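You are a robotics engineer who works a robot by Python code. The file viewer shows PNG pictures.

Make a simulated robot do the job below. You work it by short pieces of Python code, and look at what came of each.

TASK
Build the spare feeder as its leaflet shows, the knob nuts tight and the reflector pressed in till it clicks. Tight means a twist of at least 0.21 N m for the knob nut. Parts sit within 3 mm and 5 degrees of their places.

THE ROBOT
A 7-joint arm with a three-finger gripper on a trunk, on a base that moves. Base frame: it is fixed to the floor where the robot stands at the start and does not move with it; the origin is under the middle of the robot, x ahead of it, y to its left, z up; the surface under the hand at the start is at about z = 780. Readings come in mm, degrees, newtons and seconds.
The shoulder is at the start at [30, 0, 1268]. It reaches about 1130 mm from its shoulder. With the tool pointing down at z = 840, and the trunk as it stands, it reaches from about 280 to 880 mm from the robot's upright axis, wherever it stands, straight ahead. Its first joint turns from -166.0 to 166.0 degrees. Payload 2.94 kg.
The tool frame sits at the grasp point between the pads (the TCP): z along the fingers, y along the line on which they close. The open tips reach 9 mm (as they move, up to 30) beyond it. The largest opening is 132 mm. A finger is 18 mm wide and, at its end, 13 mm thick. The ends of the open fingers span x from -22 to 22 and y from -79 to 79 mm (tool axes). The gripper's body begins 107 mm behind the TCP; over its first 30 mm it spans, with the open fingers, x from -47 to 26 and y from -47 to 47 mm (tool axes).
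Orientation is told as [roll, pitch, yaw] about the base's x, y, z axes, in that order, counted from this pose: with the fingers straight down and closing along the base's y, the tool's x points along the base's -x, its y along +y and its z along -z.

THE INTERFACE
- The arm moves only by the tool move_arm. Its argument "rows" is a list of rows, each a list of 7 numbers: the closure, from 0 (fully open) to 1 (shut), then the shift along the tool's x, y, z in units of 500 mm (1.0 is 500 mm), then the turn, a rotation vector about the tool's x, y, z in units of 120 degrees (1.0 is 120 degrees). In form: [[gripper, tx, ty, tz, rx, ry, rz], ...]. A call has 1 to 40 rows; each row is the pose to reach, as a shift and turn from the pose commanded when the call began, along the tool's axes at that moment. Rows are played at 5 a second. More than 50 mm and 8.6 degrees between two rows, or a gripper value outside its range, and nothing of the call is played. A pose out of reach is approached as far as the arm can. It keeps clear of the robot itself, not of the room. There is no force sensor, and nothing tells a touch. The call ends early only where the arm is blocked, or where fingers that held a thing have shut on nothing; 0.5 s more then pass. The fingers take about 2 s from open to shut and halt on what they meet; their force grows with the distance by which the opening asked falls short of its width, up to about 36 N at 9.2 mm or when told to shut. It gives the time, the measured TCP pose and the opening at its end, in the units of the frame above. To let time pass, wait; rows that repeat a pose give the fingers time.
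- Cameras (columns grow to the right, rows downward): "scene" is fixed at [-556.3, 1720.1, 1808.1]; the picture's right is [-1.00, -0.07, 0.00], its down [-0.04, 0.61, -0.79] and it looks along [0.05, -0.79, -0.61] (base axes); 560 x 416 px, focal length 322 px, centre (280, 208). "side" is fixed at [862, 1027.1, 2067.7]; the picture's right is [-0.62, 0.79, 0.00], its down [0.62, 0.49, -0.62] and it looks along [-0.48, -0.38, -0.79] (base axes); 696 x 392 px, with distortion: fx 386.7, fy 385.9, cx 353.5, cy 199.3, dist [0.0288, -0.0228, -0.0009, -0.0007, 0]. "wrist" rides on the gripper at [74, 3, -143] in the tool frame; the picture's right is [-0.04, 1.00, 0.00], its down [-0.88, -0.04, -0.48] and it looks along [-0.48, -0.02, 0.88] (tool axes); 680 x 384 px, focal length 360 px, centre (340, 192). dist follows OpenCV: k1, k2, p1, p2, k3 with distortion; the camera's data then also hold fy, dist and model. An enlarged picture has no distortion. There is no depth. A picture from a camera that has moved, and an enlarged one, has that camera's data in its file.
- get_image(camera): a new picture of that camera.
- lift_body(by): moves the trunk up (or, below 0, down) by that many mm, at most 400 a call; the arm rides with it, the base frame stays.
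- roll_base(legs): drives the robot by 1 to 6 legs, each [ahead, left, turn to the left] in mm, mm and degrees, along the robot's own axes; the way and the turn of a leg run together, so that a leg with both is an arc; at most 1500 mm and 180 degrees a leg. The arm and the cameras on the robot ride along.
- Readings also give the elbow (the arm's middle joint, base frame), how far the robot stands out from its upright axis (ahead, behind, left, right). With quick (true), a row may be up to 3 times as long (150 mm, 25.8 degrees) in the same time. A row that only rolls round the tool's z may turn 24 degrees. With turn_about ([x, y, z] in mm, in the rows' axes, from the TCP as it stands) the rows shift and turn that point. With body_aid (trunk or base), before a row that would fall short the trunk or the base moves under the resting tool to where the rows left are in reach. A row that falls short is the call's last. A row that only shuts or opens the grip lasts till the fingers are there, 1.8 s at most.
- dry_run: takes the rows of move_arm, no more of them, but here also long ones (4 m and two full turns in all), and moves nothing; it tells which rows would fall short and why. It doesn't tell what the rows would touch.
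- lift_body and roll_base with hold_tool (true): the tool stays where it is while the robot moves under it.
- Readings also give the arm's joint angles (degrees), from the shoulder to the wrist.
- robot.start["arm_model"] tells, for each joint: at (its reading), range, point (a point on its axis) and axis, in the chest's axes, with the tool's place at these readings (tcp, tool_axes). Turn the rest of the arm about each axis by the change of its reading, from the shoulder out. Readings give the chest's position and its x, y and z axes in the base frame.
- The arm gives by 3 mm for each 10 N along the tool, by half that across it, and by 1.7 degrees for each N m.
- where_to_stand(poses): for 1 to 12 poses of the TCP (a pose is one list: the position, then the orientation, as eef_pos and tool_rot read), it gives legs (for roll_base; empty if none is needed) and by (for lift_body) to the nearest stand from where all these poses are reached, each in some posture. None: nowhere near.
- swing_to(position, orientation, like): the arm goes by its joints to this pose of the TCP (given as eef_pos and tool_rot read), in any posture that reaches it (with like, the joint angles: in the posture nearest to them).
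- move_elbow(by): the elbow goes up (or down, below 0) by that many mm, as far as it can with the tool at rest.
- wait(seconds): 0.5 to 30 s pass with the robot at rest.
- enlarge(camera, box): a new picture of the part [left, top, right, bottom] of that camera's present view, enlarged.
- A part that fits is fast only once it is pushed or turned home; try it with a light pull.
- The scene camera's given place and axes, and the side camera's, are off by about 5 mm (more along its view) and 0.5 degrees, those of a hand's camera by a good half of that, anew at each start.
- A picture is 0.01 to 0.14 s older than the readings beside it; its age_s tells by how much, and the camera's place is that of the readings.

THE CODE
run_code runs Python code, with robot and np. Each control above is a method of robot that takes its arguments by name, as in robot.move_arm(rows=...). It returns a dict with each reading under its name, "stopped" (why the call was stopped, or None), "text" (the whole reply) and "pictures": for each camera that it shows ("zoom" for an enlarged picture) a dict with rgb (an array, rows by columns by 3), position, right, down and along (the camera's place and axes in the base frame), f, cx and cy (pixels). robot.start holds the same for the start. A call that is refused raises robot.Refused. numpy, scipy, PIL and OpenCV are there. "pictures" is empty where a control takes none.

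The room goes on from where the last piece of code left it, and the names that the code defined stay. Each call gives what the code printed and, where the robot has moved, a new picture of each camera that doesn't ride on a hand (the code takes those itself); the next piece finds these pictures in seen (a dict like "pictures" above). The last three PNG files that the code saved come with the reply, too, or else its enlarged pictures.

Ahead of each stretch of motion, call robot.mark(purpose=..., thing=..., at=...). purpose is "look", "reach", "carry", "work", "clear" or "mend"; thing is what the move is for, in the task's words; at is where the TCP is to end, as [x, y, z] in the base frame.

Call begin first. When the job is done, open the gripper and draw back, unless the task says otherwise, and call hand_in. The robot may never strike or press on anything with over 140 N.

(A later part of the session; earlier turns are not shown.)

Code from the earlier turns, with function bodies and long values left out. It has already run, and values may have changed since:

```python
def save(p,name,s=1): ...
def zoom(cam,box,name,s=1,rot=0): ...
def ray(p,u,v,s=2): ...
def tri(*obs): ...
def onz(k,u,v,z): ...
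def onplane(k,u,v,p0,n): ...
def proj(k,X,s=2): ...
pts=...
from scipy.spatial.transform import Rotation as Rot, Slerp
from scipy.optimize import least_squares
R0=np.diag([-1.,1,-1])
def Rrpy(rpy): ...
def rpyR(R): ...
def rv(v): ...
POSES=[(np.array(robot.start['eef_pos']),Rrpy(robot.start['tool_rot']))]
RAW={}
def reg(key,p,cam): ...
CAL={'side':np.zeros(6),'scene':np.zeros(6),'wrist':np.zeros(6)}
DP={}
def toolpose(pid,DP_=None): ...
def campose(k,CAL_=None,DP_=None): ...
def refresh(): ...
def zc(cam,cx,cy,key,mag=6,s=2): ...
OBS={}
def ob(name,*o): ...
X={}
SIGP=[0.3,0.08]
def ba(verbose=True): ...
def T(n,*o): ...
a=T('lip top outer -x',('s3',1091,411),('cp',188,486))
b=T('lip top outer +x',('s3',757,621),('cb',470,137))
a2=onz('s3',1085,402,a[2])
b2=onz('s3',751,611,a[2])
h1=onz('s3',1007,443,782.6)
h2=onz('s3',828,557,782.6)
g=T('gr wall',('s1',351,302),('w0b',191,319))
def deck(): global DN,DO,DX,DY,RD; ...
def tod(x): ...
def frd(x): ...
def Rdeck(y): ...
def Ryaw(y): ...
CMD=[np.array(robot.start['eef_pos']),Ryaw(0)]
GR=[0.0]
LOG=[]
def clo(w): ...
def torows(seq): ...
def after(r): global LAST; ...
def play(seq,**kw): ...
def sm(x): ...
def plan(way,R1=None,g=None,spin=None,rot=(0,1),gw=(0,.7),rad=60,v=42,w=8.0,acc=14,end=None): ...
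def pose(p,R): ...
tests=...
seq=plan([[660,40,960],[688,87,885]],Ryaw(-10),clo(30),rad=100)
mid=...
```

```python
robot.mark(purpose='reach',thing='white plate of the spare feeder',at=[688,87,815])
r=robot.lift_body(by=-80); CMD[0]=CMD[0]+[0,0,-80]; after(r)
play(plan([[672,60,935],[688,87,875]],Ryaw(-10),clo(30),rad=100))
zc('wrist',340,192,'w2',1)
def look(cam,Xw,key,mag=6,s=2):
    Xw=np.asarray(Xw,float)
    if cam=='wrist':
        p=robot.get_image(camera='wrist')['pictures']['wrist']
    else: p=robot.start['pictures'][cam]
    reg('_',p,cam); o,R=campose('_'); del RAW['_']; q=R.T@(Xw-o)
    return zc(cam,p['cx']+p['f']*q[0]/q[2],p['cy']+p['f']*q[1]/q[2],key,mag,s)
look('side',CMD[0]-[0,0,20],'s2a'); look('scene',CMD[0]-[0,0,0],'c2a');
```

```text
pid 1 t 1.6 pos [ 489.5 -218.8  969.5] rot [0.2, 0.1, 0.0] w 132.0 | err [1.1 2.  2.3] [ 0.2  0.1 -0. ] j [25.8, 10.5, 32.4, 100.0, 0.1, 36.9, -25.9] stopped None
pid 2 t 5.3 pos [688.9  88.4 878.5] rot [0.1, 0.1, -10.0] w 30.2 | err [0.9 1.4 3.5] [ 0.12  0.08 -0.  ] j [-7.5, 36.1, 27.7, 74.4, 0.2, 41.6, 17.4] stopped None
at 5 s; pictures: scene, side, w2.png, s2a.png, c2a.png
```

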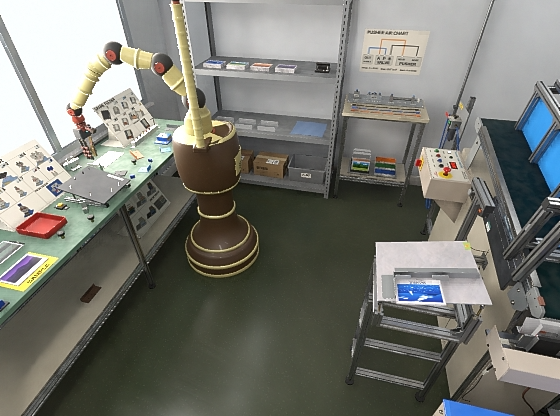

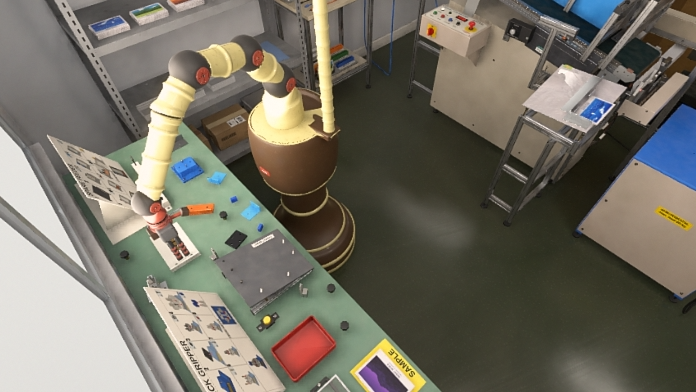

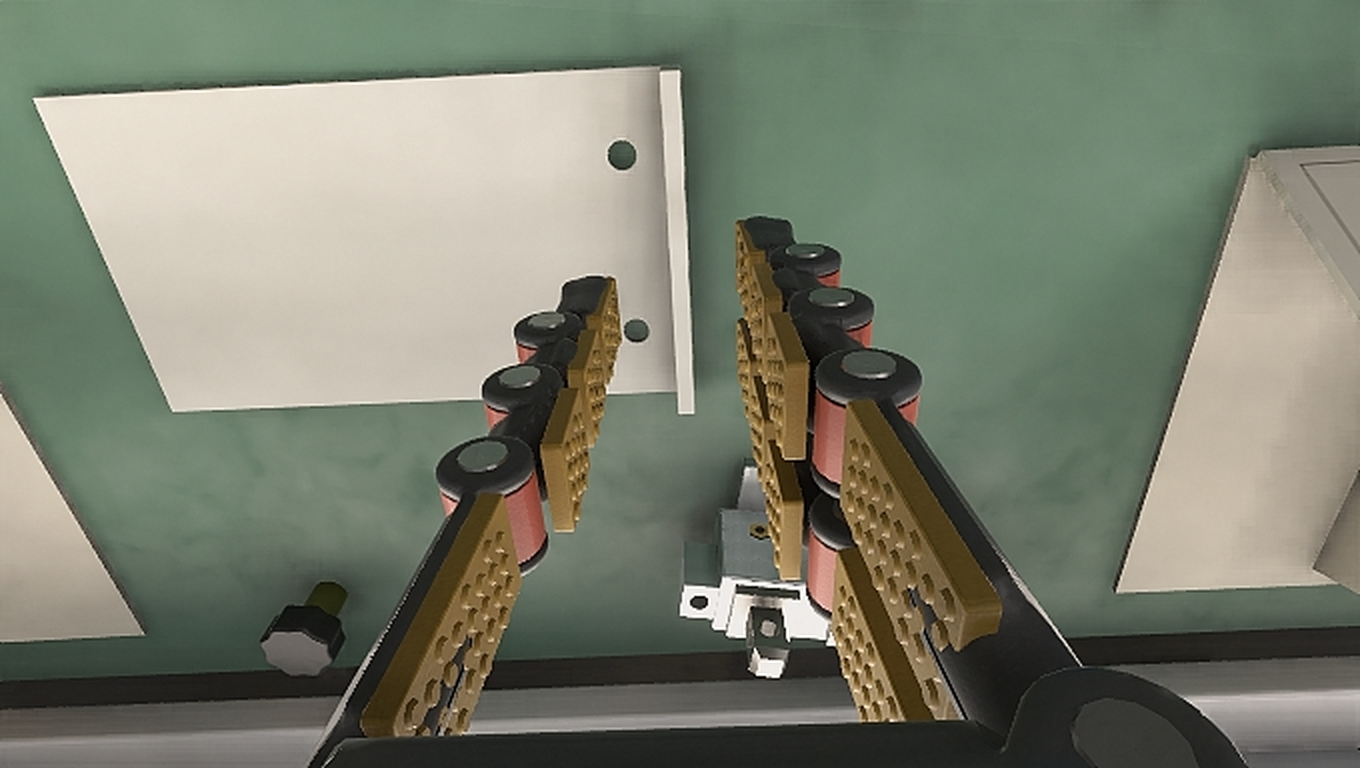

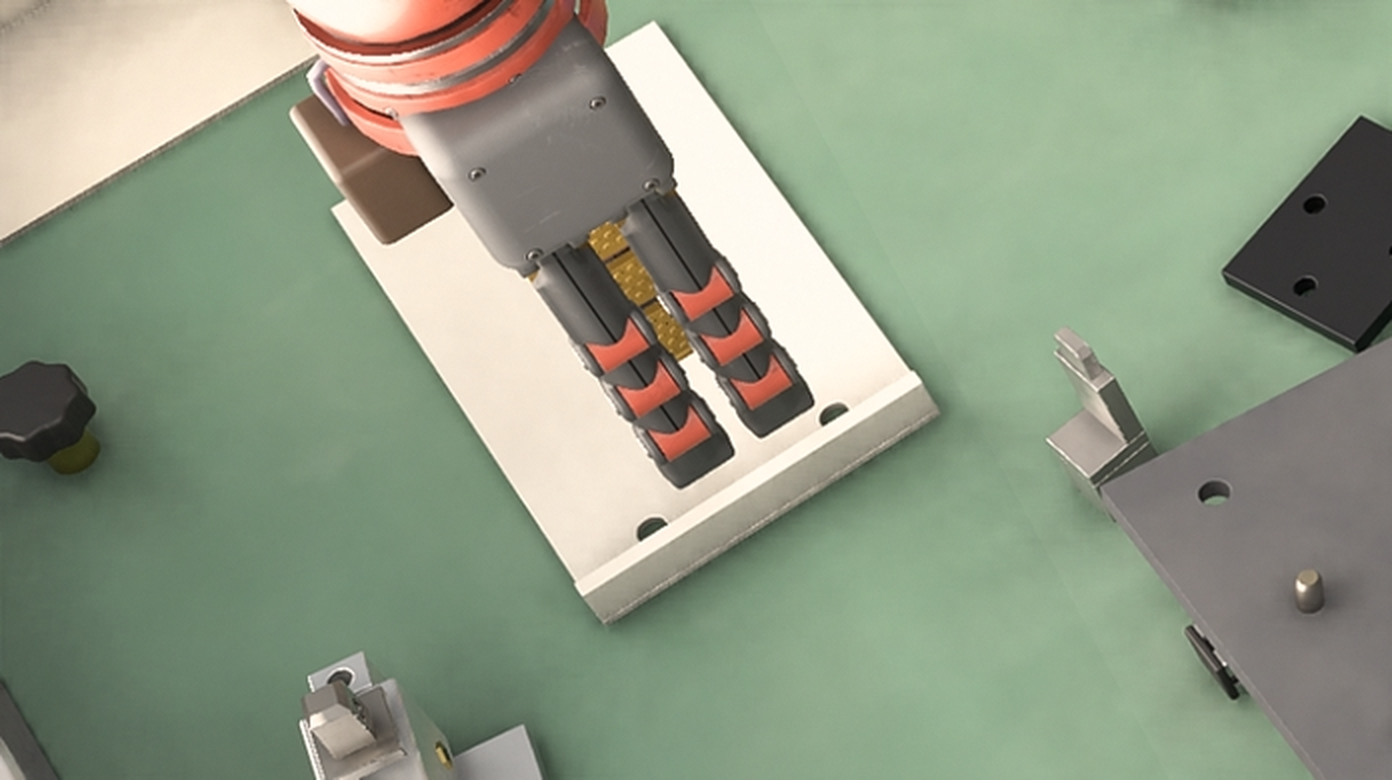

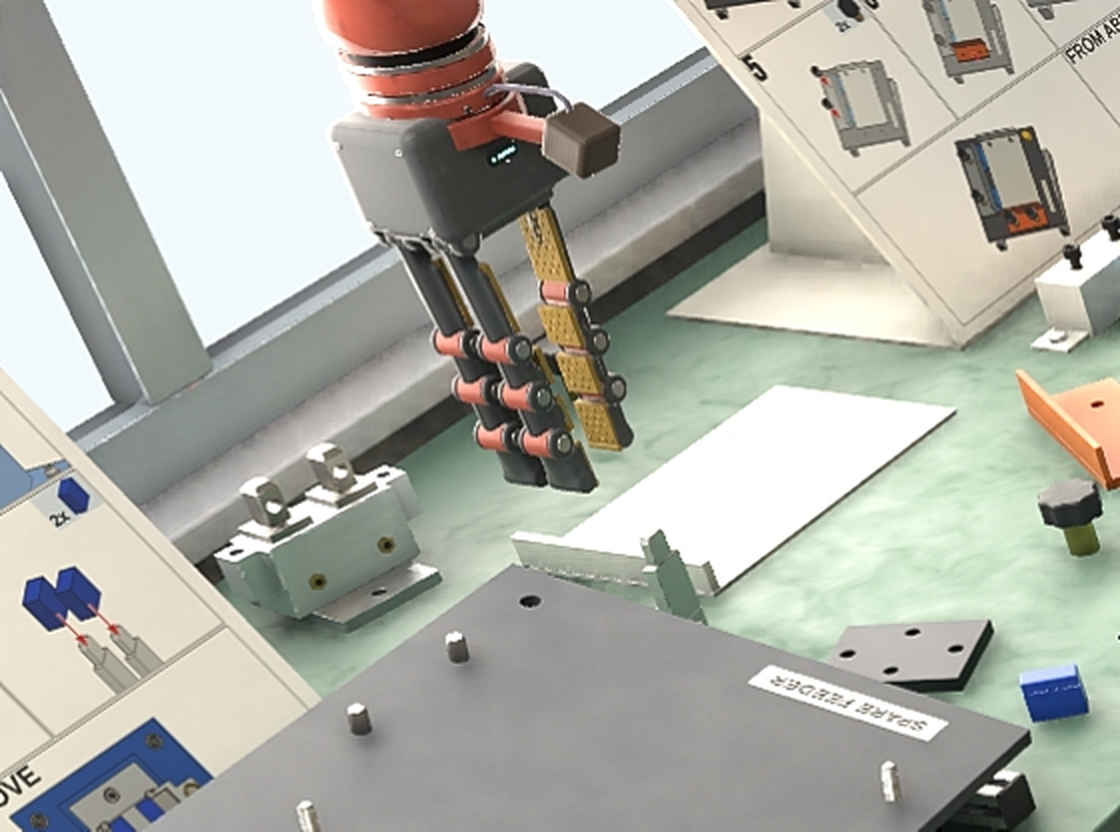

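```python
zc('wrist',330,120,'w2a',2)
zc('wrist',335,150,'w2b',4)
zc('scene',132,113,'cl',6);
```

```text
at 5 s; pictures: w2a.png, w2b.png, cl.png
```

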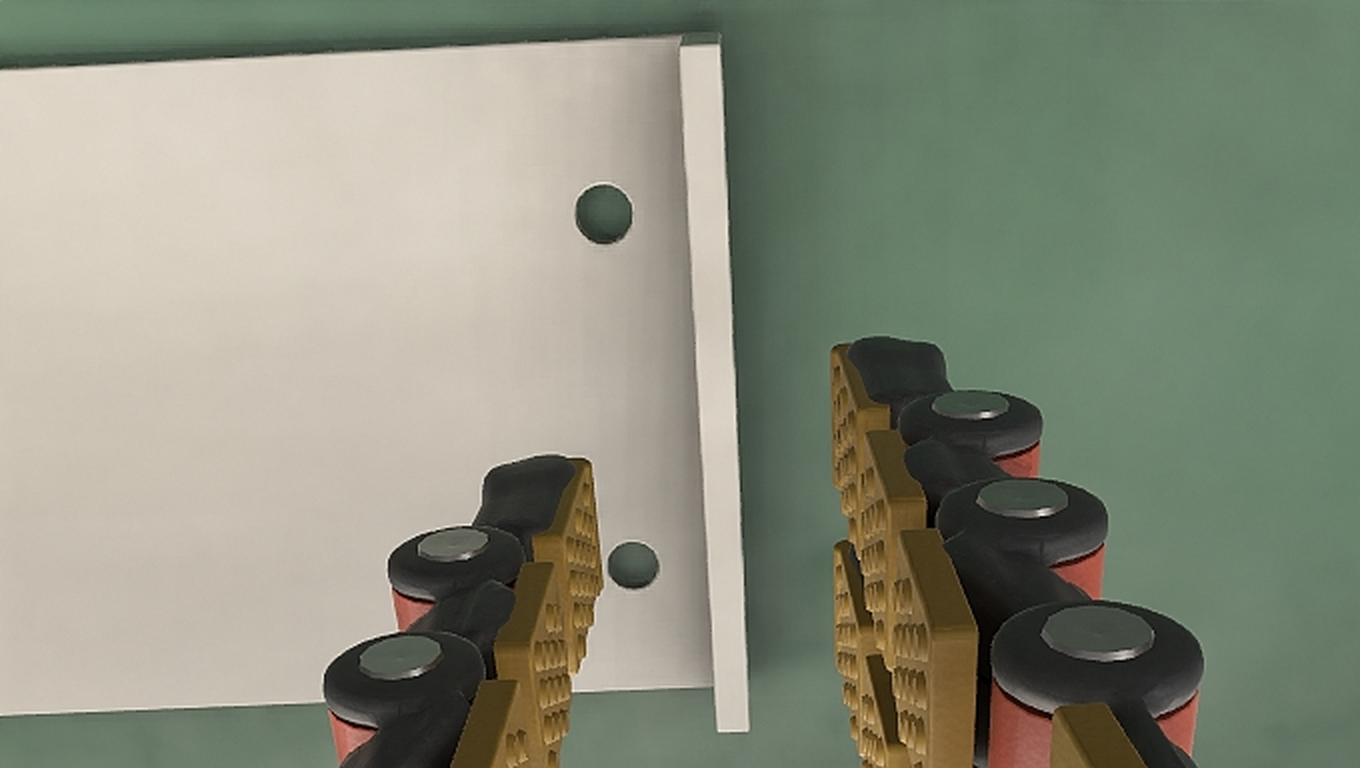

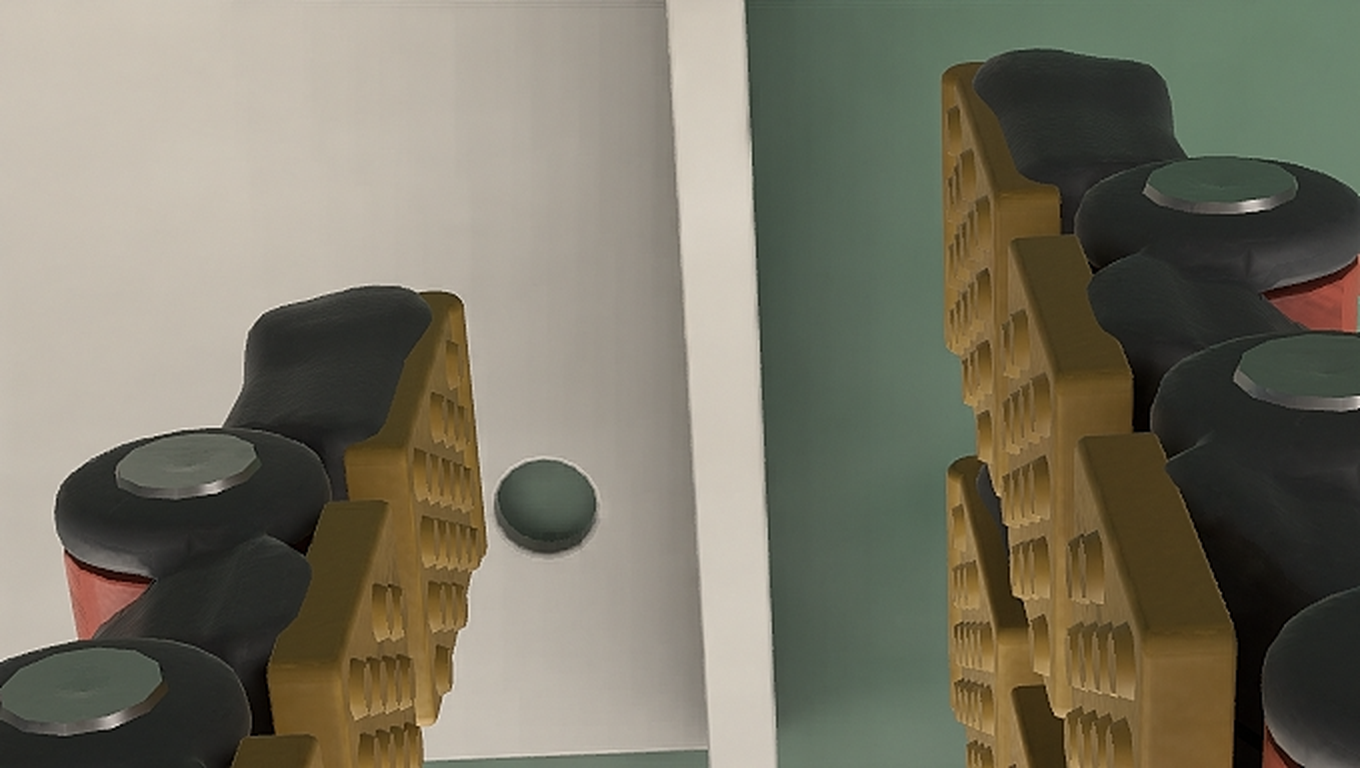

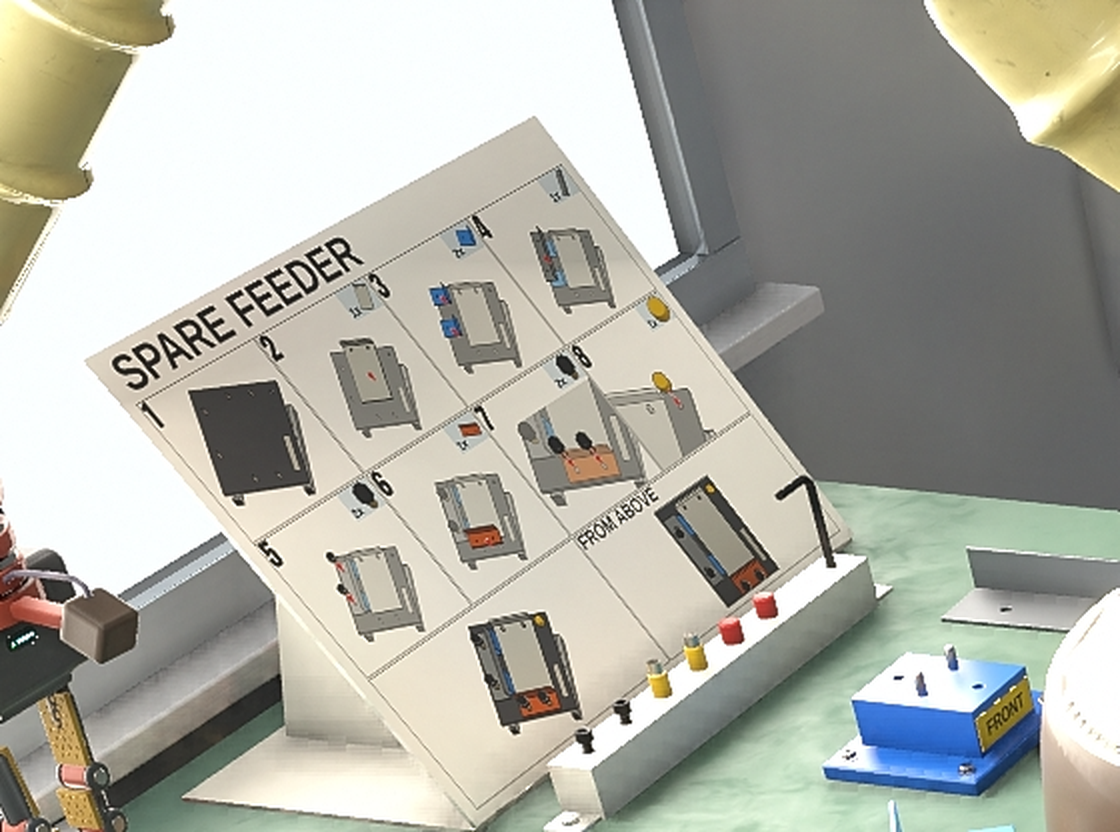

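```python
SIGP[:]=[1.0,0.1]
ob('wp_c1',('w2',33,98));ob('wp_c2',('w2',173,411))
ob('lip1',('w2a',721,44),('s3',1091,411));ob('lip2',('w2a',680,46),('s3',1085,402))
ob('lip3',('w2a',749,731),('s3',757,621),('c2a',512,538));ob('lip4',('w2a',718,732),('s3',751,611))
ob('lf1',('w2',146,634),('s3',92,328),('c2a',668,313))
ob('T_30sa',('w2b',463,294),('c2a',619,450));ob('T_30sb',('w2b',487,555),('c2a',589,446),('s2a',680,360));ob('T_30da',('w2b',943,66),('c2a',598,486))
ba()
T('leaf1 top',('s6',527,433),('cl',85,360))
print(onz('w2a',604,213,X['wp_c1'][2]),onz('w2a',633,566,X['wp_c1'][2]), np.linalg.norm(onz('w2a',575,213,X['wp_c1'][2])-onz('w2a',633,213,X['wp_c1'][2])))
```

```text
rms 1.61
side [-5.63  0.04  2.85  0.42 -0.16 -0.15] sd [3.82 3.75 5.15 0.16 0.16 0.14]
scene [ 3.37  0.17 -2.42 -0.3  -0.21 -0.13] sd [4.45 4.2  6.64 0.14 0.14 0.17]
wrist [ 1.07 -0.1  -0.35 -0.39 -0.43  0.22] sd [2.65 2.74 3.36 0.2  0.17 0.16]
  big T_30sb c2a [-0.16 -6.5 ]
  big T_30sb s2a [-16.34   1.15]
  big T_30da c2a [ 2.89 -0.14]
dp 0 [ 0.22 -0.04 -0.02  0.06 -0.    0.  ]
dp 2 [-0.2   0.2   0.03 -0.1  -0.02 -0.05]
cA [384.88 263.68 820.11] sd [2.99 3.11 3.31]
cB [423.42 488.22 818.72] sd [3.   3.25 3.2 ]
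cC [675.13 447.93 874.37] sd [2.9  3.01 3.36]
cD [637.43 221.53 873.52] sd [2.89 2.9  3.42]
hole [617.44 245.84 869.42] sd [2.88 2.91 3.38]
or_h1 [ 520.92 -104.31  787.43] sd [3.14 3.05 3.72]
or_h2 [477.67 -60.2  787.5 ] sd [3.12 3.06 3.66]
or_c1 [ 526.16 -134.93  786.95] sd [3.16 3.06 3.76]
or_c2 [447.28 -54.21 786.27] sd [3.13 3.07 3.67]
gr_h1 [ 427.16 -480.22  784.81] sd [3.54 3.61 4.36]
gr_c1 [ 463.9  -465.79  783.04] sd [3.51 3.56 4.33]
st1 [ 562.81 -191.91  812.92] sd [3.17 3.05 3.81]
st2 [ 512.72 -488.17  813.  ] sd [3.49 3.54 4.31]
wp_c1 [599.43 -98.67 783.66] sd [3.13 3.05 3.75]
wp_c2 [ 710.51 -118.12  784.19] sd [3.15 3.08 3.89]
bb_h [ 422.51 -303.6   821.43] sd [3.31 3.21 3.96]
b1_h [ 332.69 -163.88  784.71] sd [3.28 3.2  3.81]
b2_h [393.45  97.06 784.72] sd [3.08 3.08 3.47]
lip1 [634.72  99.6  803.03] sd [3.   2.91 3.65]
lip2 [633.77  93.91 801.18] sd [3.   2.91 3.67]
lip3 [745.66  79.1  801.34] sd [3.02 2.9  3.7 ]
lip4 [744.85  73.72 800.71] sd [3.03 2.91 3.72]
lf1 [ 815.21 -196.7   784.39] sd [3.25 3.25 4.16]
T_30sa [ 13.25 -16.45  26.21] sd [2.85 2.77 3.6 ]
T_30sb [ -2.45 -16.03  22.12] sd [2.85 2.76 3.55]
T_30da [25.33 13.49 28.66] sd [2.83 2.75 3.56]
leaf1 top [ 775.93 -193.03 1043.94] [1.7, 1.7]
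[656.41  75.33 783.66] [717.34  64.23 783.66] 9.278744320556518
at 5 s; pictures: none, as the robot has not moved
```

```python
del OBS['T_30sb']['s2a']
EXTRA=[lambda x:[(x['T_30sa'][0]+x['T_30sb'][0])/0.6,(x['T_30sa'][1]+x['T_30da'][1])/0.4,(x['T_30sa'][2]-x['T_30da'][2])/0.4,(x['T_30sa'][2]-x['T_30sb'][2])/0.4],
 lambda x:[(x[a][2]-x[b][2])/0.25 for a,b in [('wp_c1','wp_c2'),('b1_h','b2_h'),('or_h1','or_h2'),('or_c1','or_c2'),('lip1','lip2'),('lip1','lip3'),('lip3','lip4'),('cA','cB'),('cC','cD'),('st1','st2')]]]
def ba(show=()):
    names=[n for n in OBS if len({(RAW[k]['cam'],RAW[k]['pid'] if (RAW[k]['cam']=='wrist')!=n.startswith('T_') else 0) for k in OBS[n]})>1]
    pids=sorted({RAW[k]['pid'] for n in names for k in OBS[n] if RAW[k]['cam']=='wrist' or n.startswith('T_')})
    keys=sorted({k for n in names for k in OBS[n]})
    for n in names:
        if n not in X:
            if n.startswith('T_'): X[n]=np.zeros(3)
            else: X[n]=tri(*[(k,*uv) for k,uv in OBS[n].items()])[0]
    x0=np.concatenate([CAL['side'],CAL['scene'],CAL['wrist']]+[DP.get(p,np.zeros(6)) for p in pids]+[X[n] for n in names])
    L=[(i,keys.index(k),uv,n.startswith('T_')) for i,n in enumerate(names) for k,uv in OBS[n].items()]
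    I=np.array([l[0] for l in L]);K=np.array([l[1] for l in L]);UV=np.array([l[2] for l in L],float);TT=np.array([l[3] for l in L])
    F=np.array([RAW[k]['f'] for k in keys])[K];C=np.array([[RAW[k]['cx'],RAW[k]['cy']] for k in keys])[K]
    SG=np.array([max(1.2,RAW[k]['f']/800) if RAW[k]['cam']=='wrist' else 1.0 for k in keys])[K]
    def un(x):
        return {'side':x[:6],'scene':x[6:12],'wrist':x[12:18]},{p:x[18+6*i:24+6*i] for i,p in enumerate(pids)},x[18+6*len(pids):].reshape(-1,3)
    def res(x,raw=False):
        c,d,pt=un(x)
        cp=[campose(k,c,d) for k in keys]; O=np.array([a for a,b in cp])[K];RR=np.array([b for a,b in cp])[K]
        W=pt[I].copy()
        if TT.any():
            tp=[toolpose(RAW[k]['pid'],d) for k in keys]; TO=np.array([a for a,b in tp])[K];TR=np.array([b for a,b in tp])[K]
            W[TT]=(TO+np.einsum('nij,nj->ni',TR,W))[TT]
        q=np.einsum('nji,nj->ni',RR,W-O)
        e=(q[:,:2]/q[:,2:]*F[:,None]+C)*2-UV
        if raw: return e
        pr=[c['side']/[5,5,10,.5,.5,.5],c['scene']/[5,5,10,.5,.5,.5],c['wrist']/[3,3,4,.3,.3,.3]]+[d[p]/np.repeat(SIGP,3) for p in pids]
        xx=dict(zip(names,pt))
        return np.concatenate([(e/SG[:,None]).ravel()]+pr+[np.array(f(xx)) for f in EXTRA])
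    s=least_squares(res,x0,loss='soft_l1',f_scale=2.5,max_nfev=25)
    c,d,pt=un(s.x); CAL.update({k:v.copy() for k,v in c.items()}); DP.update({k:v.copy() for k,v in d.items()})
    for n,p_ in zip(names,pt): X[n]=p_.copy()
    refresh(); e=res(s.x,True)
    cov=np.linalg.inv(s.jac.T@s.jac); sd=np.sqrt(np.diag(cov))
    print('rms',np.sqrt((e**2).mean()).round(2)); 
    for i,k in enumerate(CAL): print(k,CAL[k],'sd',sd[6*i:6*i+6])
    for l,ee,sg in zip(L,e,SG):
        if np.abs(ee).max()>2.5*sg: print('  big',names[l[0]],keys[l[1]],ee)
    for p in pids: print('dp',p,DP[p])
    for i,n in enumerate(names):
        if show=='all' or any(n.startswith(t) for t in show): print(n,X[n],'sd',sd[18+6*len(pids)+3*i:][:3])
ba(('lip','wp','T_','b1','b2','gr','or'))
print(toolpose(2)[0],CMD[0])
```

```text
rms 0.73
side [-3.09  0.54  1.41  0.3  -0.23 -0.12] sd [3.42 3.28 4.88 0.12 0.13 0.12]
scene [ 0.37  2.3  -3.7  -0.31 -0.2  -0.13] sd [4.15 3.8  6.06 0.08 0.11 0.13]
wrist [ 2.13  3.17  1.49 -0.15 -0.23  0.29] sd [0.52 1.62 2.86 0.17 0.15 0.14]
  big or_c2 cp [-1.2  -2.52]
dp 0 [ 0.58 -0.6  -0.45  0.01 -0.02 -0.  ]
dp 2 [-0.65  0.61  0.53 -0.04  0.02 -0.04]
or_h1 [ 523.65 -102.25  786.  ] sd [1.04 0.99 3.39]
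or_h2 [480.35 -57.99 786.04] sd [1.05 1.02 3.39]
or_c1 [ 528.92 -132.98  785.24] sd [1.06 1.   3.41]
or_c2 [449.9  -51.99 785.14] sd [1.08 1.05 3.4 ]
gr_h1 [ 429.9  -478.67  783.03] sd [1.51 1.78 3.59]
gr_c1 [ 466.66 -464.15  781.3 ] sd [1.46 1.71 3.6 ]
wp_c1 [602.08 -96.8  782.6 ] sd [1.03 1.   3.46]
wp_c2 [ 713.35 -116.47  782.63] sd [1.06 1.09 3.48]
b1_h [ 335.38 -161.65  783.21] sd [1.3  1.28 3.34]
b2_h [396.07  99.34 783.23] sd [1.17 1.2  3.32]
lip1 [637.56 101.16 800.2 ] sd [1.01 0.94 3.46]
lip2 [636.52  95.66 800.08] sd [1.01 0.93 3.46]
lip3 [748.7   80.88 800.13] sd [1.08 0.97 3.46]
lip4 [747.71  75.63 800.05] sd [1.08 0.97 3.47]
T_30sa [  9.06 -15.21  29.58] sd [0.32 0.23 3.41]
T_30sb [ -8.97 -15.3   29.44] sd [0.33 0.27 3.41]
T_30da [21.94 15.18 30.01] sd [0.38 0.23 3.41]
[688.25  89.01 879.03] [688.  87. 875.]
at 5 s; pictures: none, as the robot has not moved
```

```python
EXTRA.append(lambda x:[(x['T_30sa'][2]-29.4)/0.8])
CMD[0]=CMD[0]+[0.6,1.7,3.6]
def grip(w,n=1): return [(CMD[0].copy(),CMD[1].copy(),clo(w))]*n
def then_grip(seq,w): return seq+[(seq[-1][0],seq[-1][1],seq[-1][2]),(seq[-1][0],seq[-1][1],clo(w))]
tgt=[692.6,88.3,815.5]
robot.mark(purpose='reach',thing='white plate of the spare feeder',at=tgt)
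play(then_grip(plan([[692.6,88.3,845],tgt],Ryaw(-10.3),rot=(0,.5),end=6),0))
zc('wrist',340,192,'w3',1); zc('wrist',330,110,'w3a',2); look('scene',CMD[0],'c3a');
```

```text
pid 3 t 8.0 pos [691.   87.2 813.1] rot [-0.2, 0.2, -10.6] w 6.0 | err [-1.6 -1.1 -2.4] [-0.16  0.23 -0.3 ] j [-7.5, 42.2, 28.8, 71.0, -0.1, 37.8, 18.1] stopped None
at 8 s; pictures: scene, side, w3.png, w3a.png, c3a.png
```

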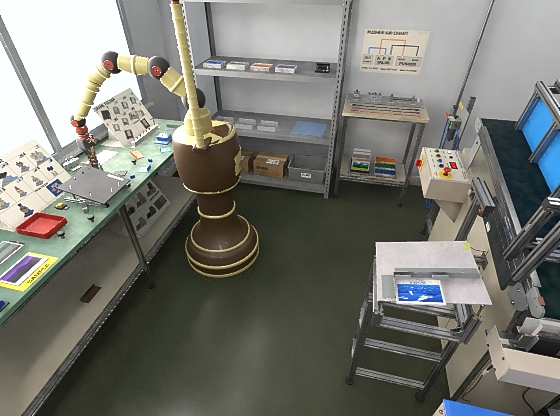

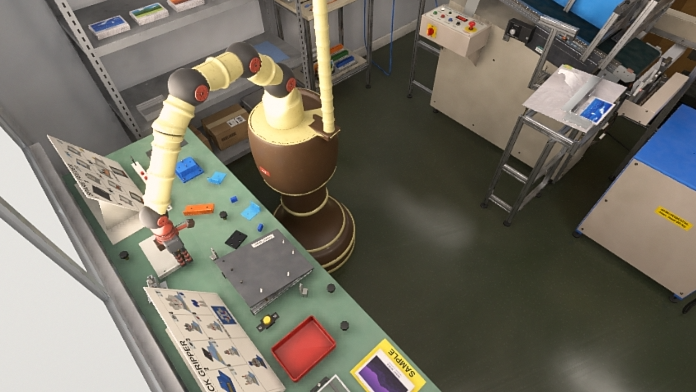

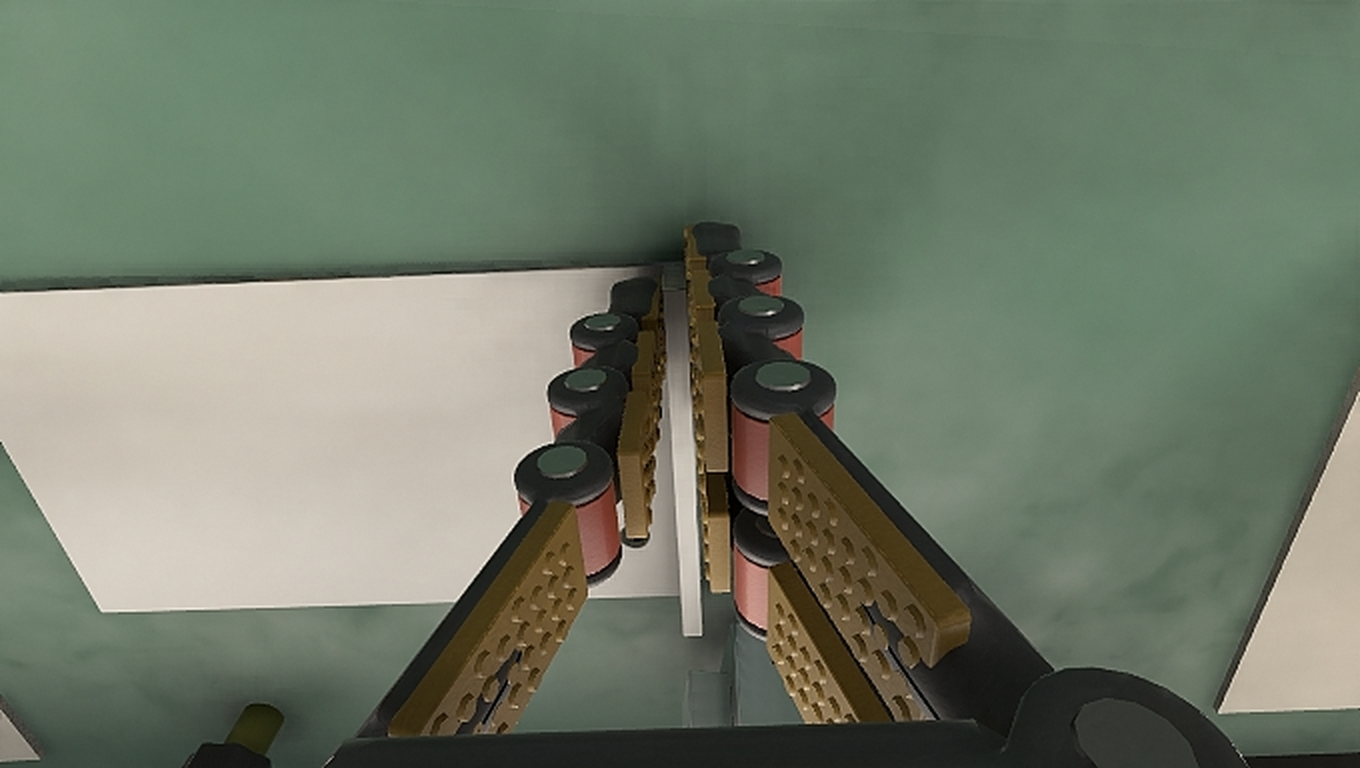

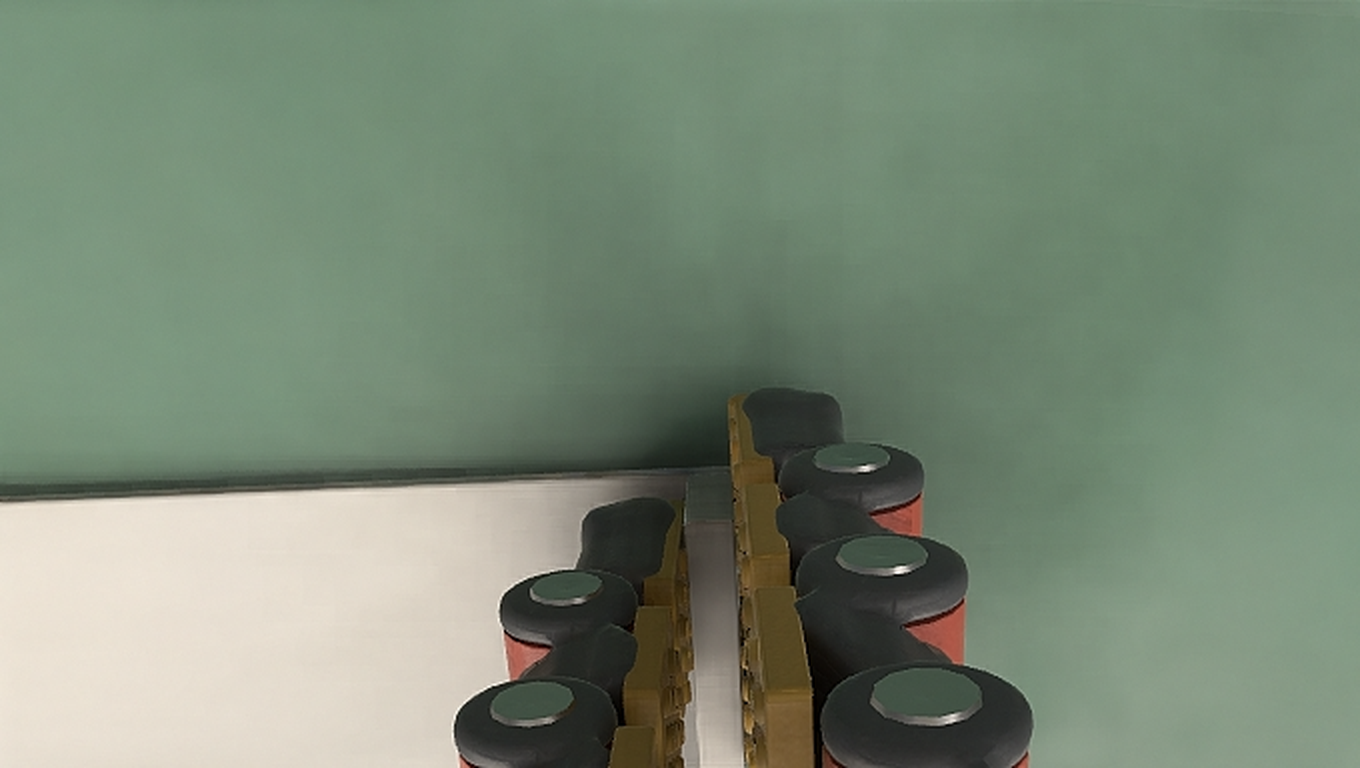

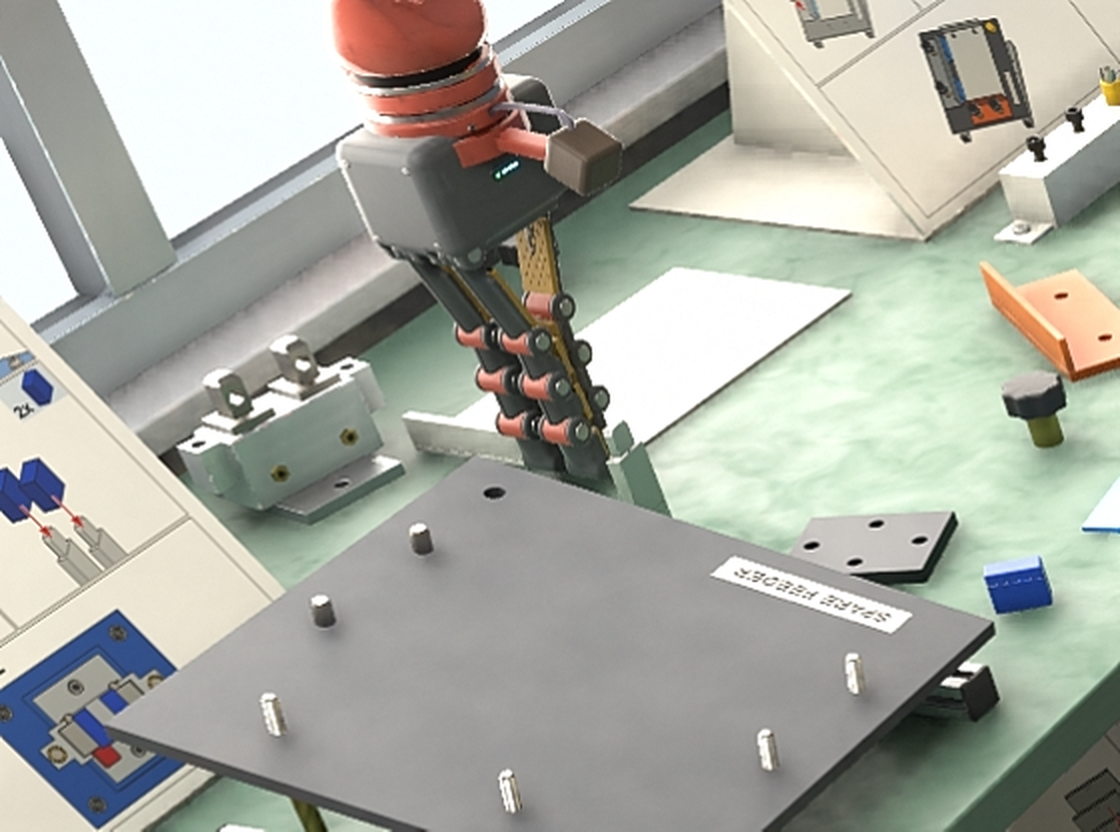

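```python
deck()
zp=X['wp_c1'][2]
WP={k:X[k].copy() for k in('lip1','lip2','lip3','lip4','wp_c1','wp_c2')}
WP['h1']=onz('w2a',604,213,zp);WP['h2']=onz('w2a',633,566,zp)
WPt={k:(v-CMD[0])@CMD[1] for k,v in WP.items()}; print(WPt)
ST={k:tri(('sb',*pts[k][0]),('cb',*pts[k][1]))[0] for k in['pin1','pin2','s1','s2','s3','s4']}
print({k:tod(v) for k,v in ST.items()})
R=Rdeck(-90); hm=(WPt['h1']+WPt['h2'])/2
pm=(tod(ST['pin1'])+tod(ST['pin2']))/2
seat=frd([pm[0],pm[1],2.3])-R@hm; hov=seat+DN*22; print(seat,hov)
robot.mark(purpose='carry',thing='white plate of the spare feeder',at=list(seat))
seq=plan([[692,90,950],hov+DN*35,hov],R,rot=(.2,.85),rad=70,end=8); print(len(seq),robot.dry_run(rows=torows(seq))['text'])
play(seq)
zc('wrist',340,192,'w4',1); look('side',frd([60,0,10]),'s4a',5); look('scene',frd([30,0,10]),'c4a');
```

```text
deck [532.69 357.83 845.51] [ -0.06 -12.07  -9.3 ]
{'lip1': array([56.45,  2.81, 15.3 ]), 'lip2': array([56.49, -2.79, 15.42]), 'lip3': array([-56.53,   2.73,  15.37]), 'lip4': array([-56.49,  -2.61,  15.45]), 'wp_c1': array([  55.97, -198.3 ,   32.9 ]), 'wp_c2': array([ -57.03, -197.76,   32.87]), 'h1': array([ 30.83, -17.06,  32.9 ]), 'h2': array([-31.29, -17.02,  32.9 ])}
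{'pin1': array([103.87, -44.17,  12.88]), 'pin2': array([103.86,  17.64,  13.17]), 's1': array([71.53, 87.73, 20.3 ]), 's2': array([-37.61,  87.11,  19.71]), 's3': array([-108.81,   17.63,   19.77]), 's4': array([-109.14,  -43.92,   19.76])}
[640.   327.09 905.23] [635.46 327.86 926.74]
19 every row is in reach
pid 4 t 12.5 pos [634.  327.8 924. ] rot [12.0, 0.0, -99.4] w 6.0 | err [-1.46 -0.06 -2.74] [ 0.07  0.06 -0.09] j [-31.4, 28.6, 31.2, 76.2, -13.5, 35.2, 141.3] stopped None
at 12 s; pictures: scene, side, w4.png, s4a.png, c4a.png
```

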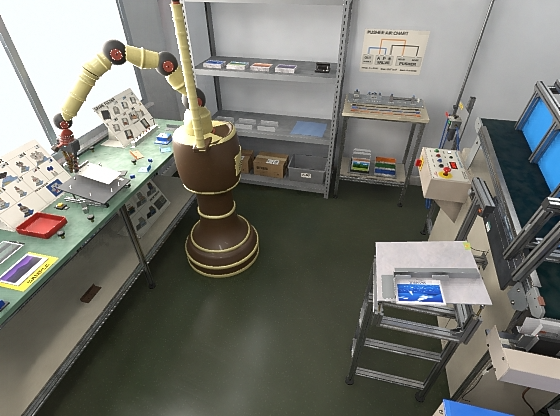

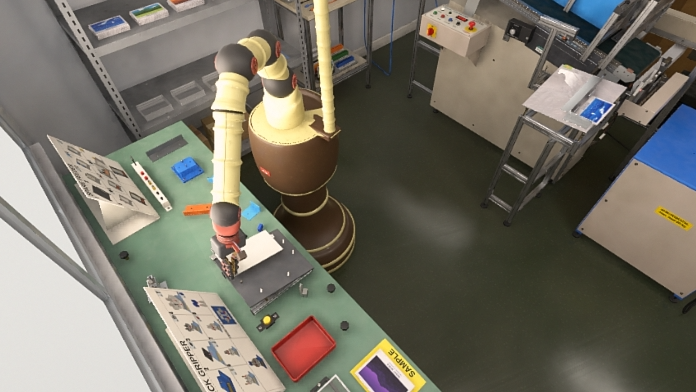

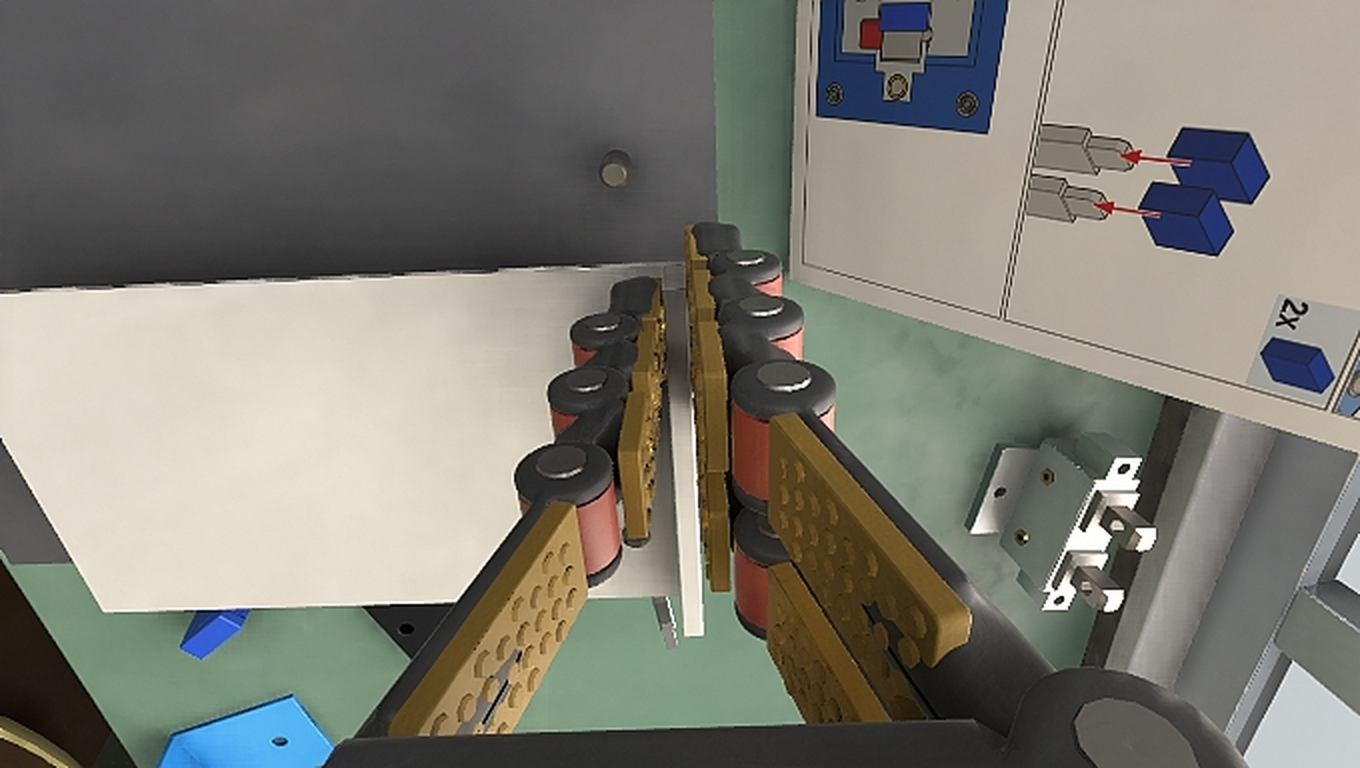

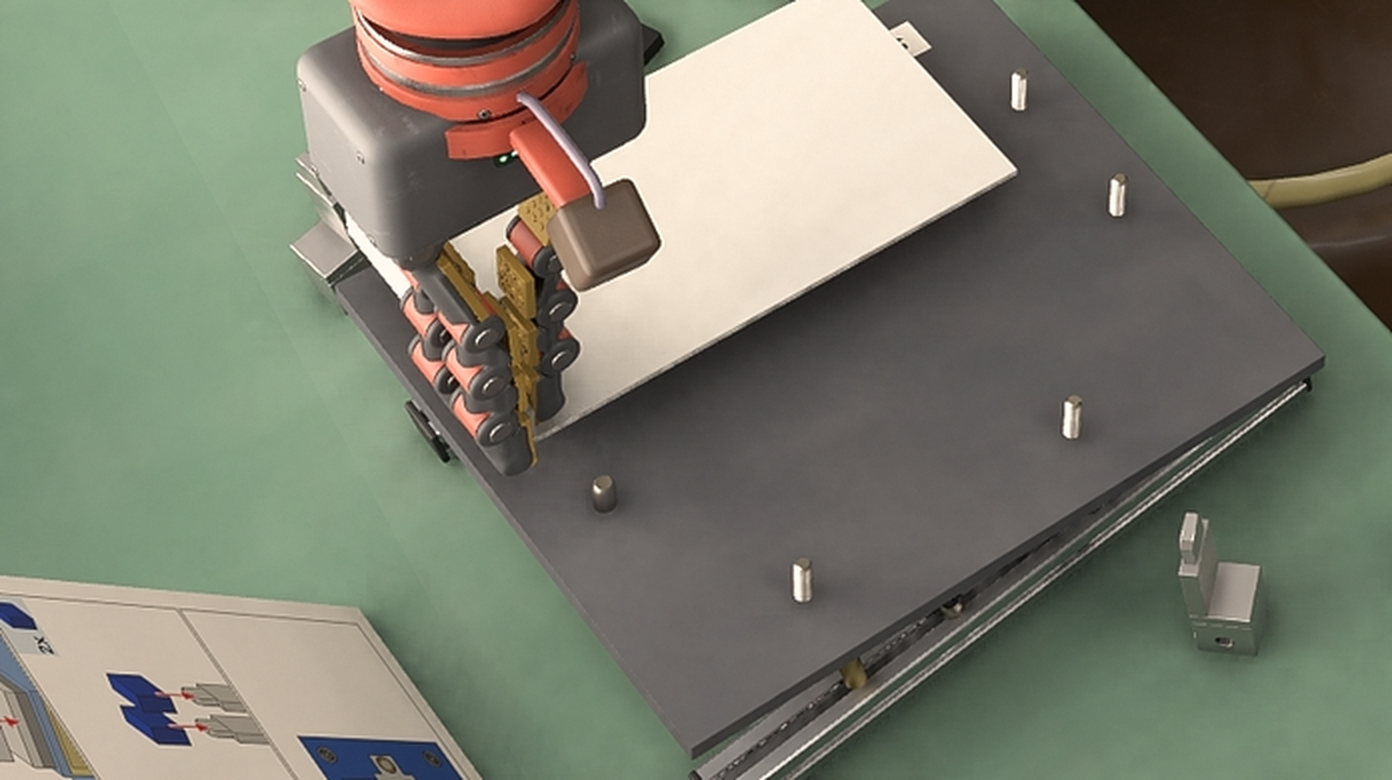

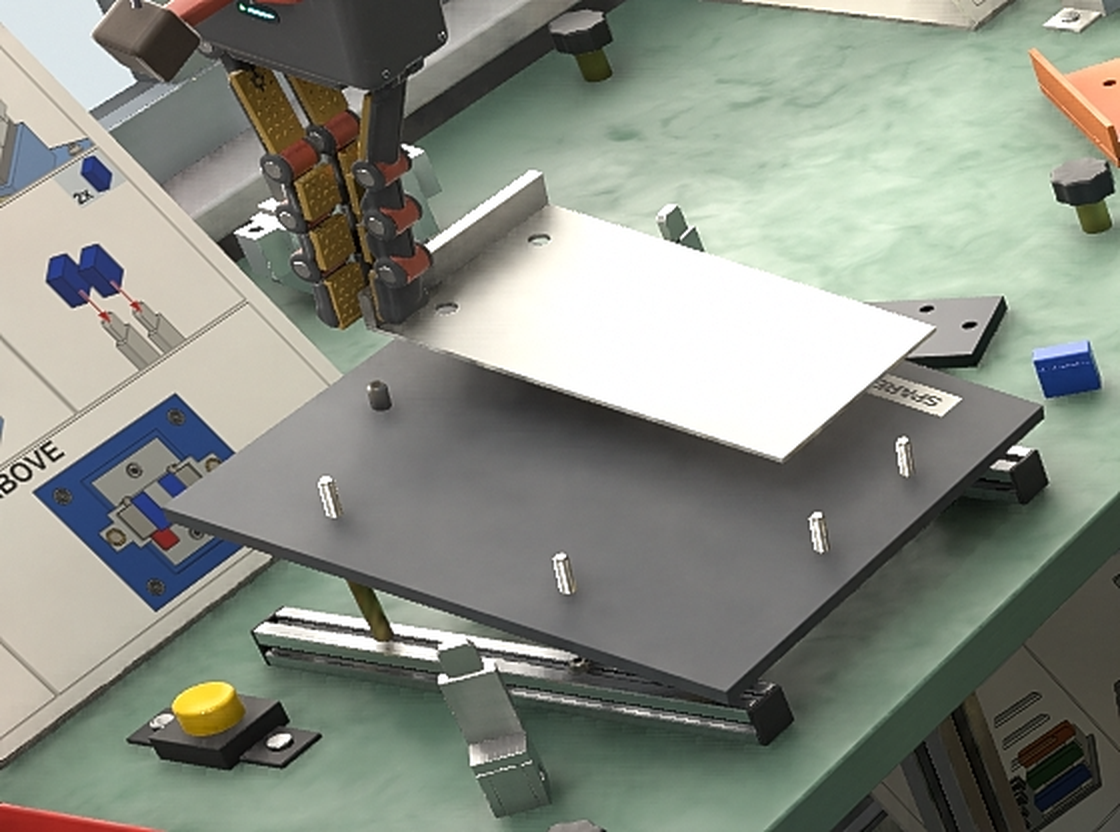

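```python
zc('wrist',325,115,'w4a',4); zc('wrist',330,290,'w4b',4); zc('wrist',100,325,'w4c',3);
```

```text
at 12 s; pictures: w4a.png, w4b.png, w4c.png
```

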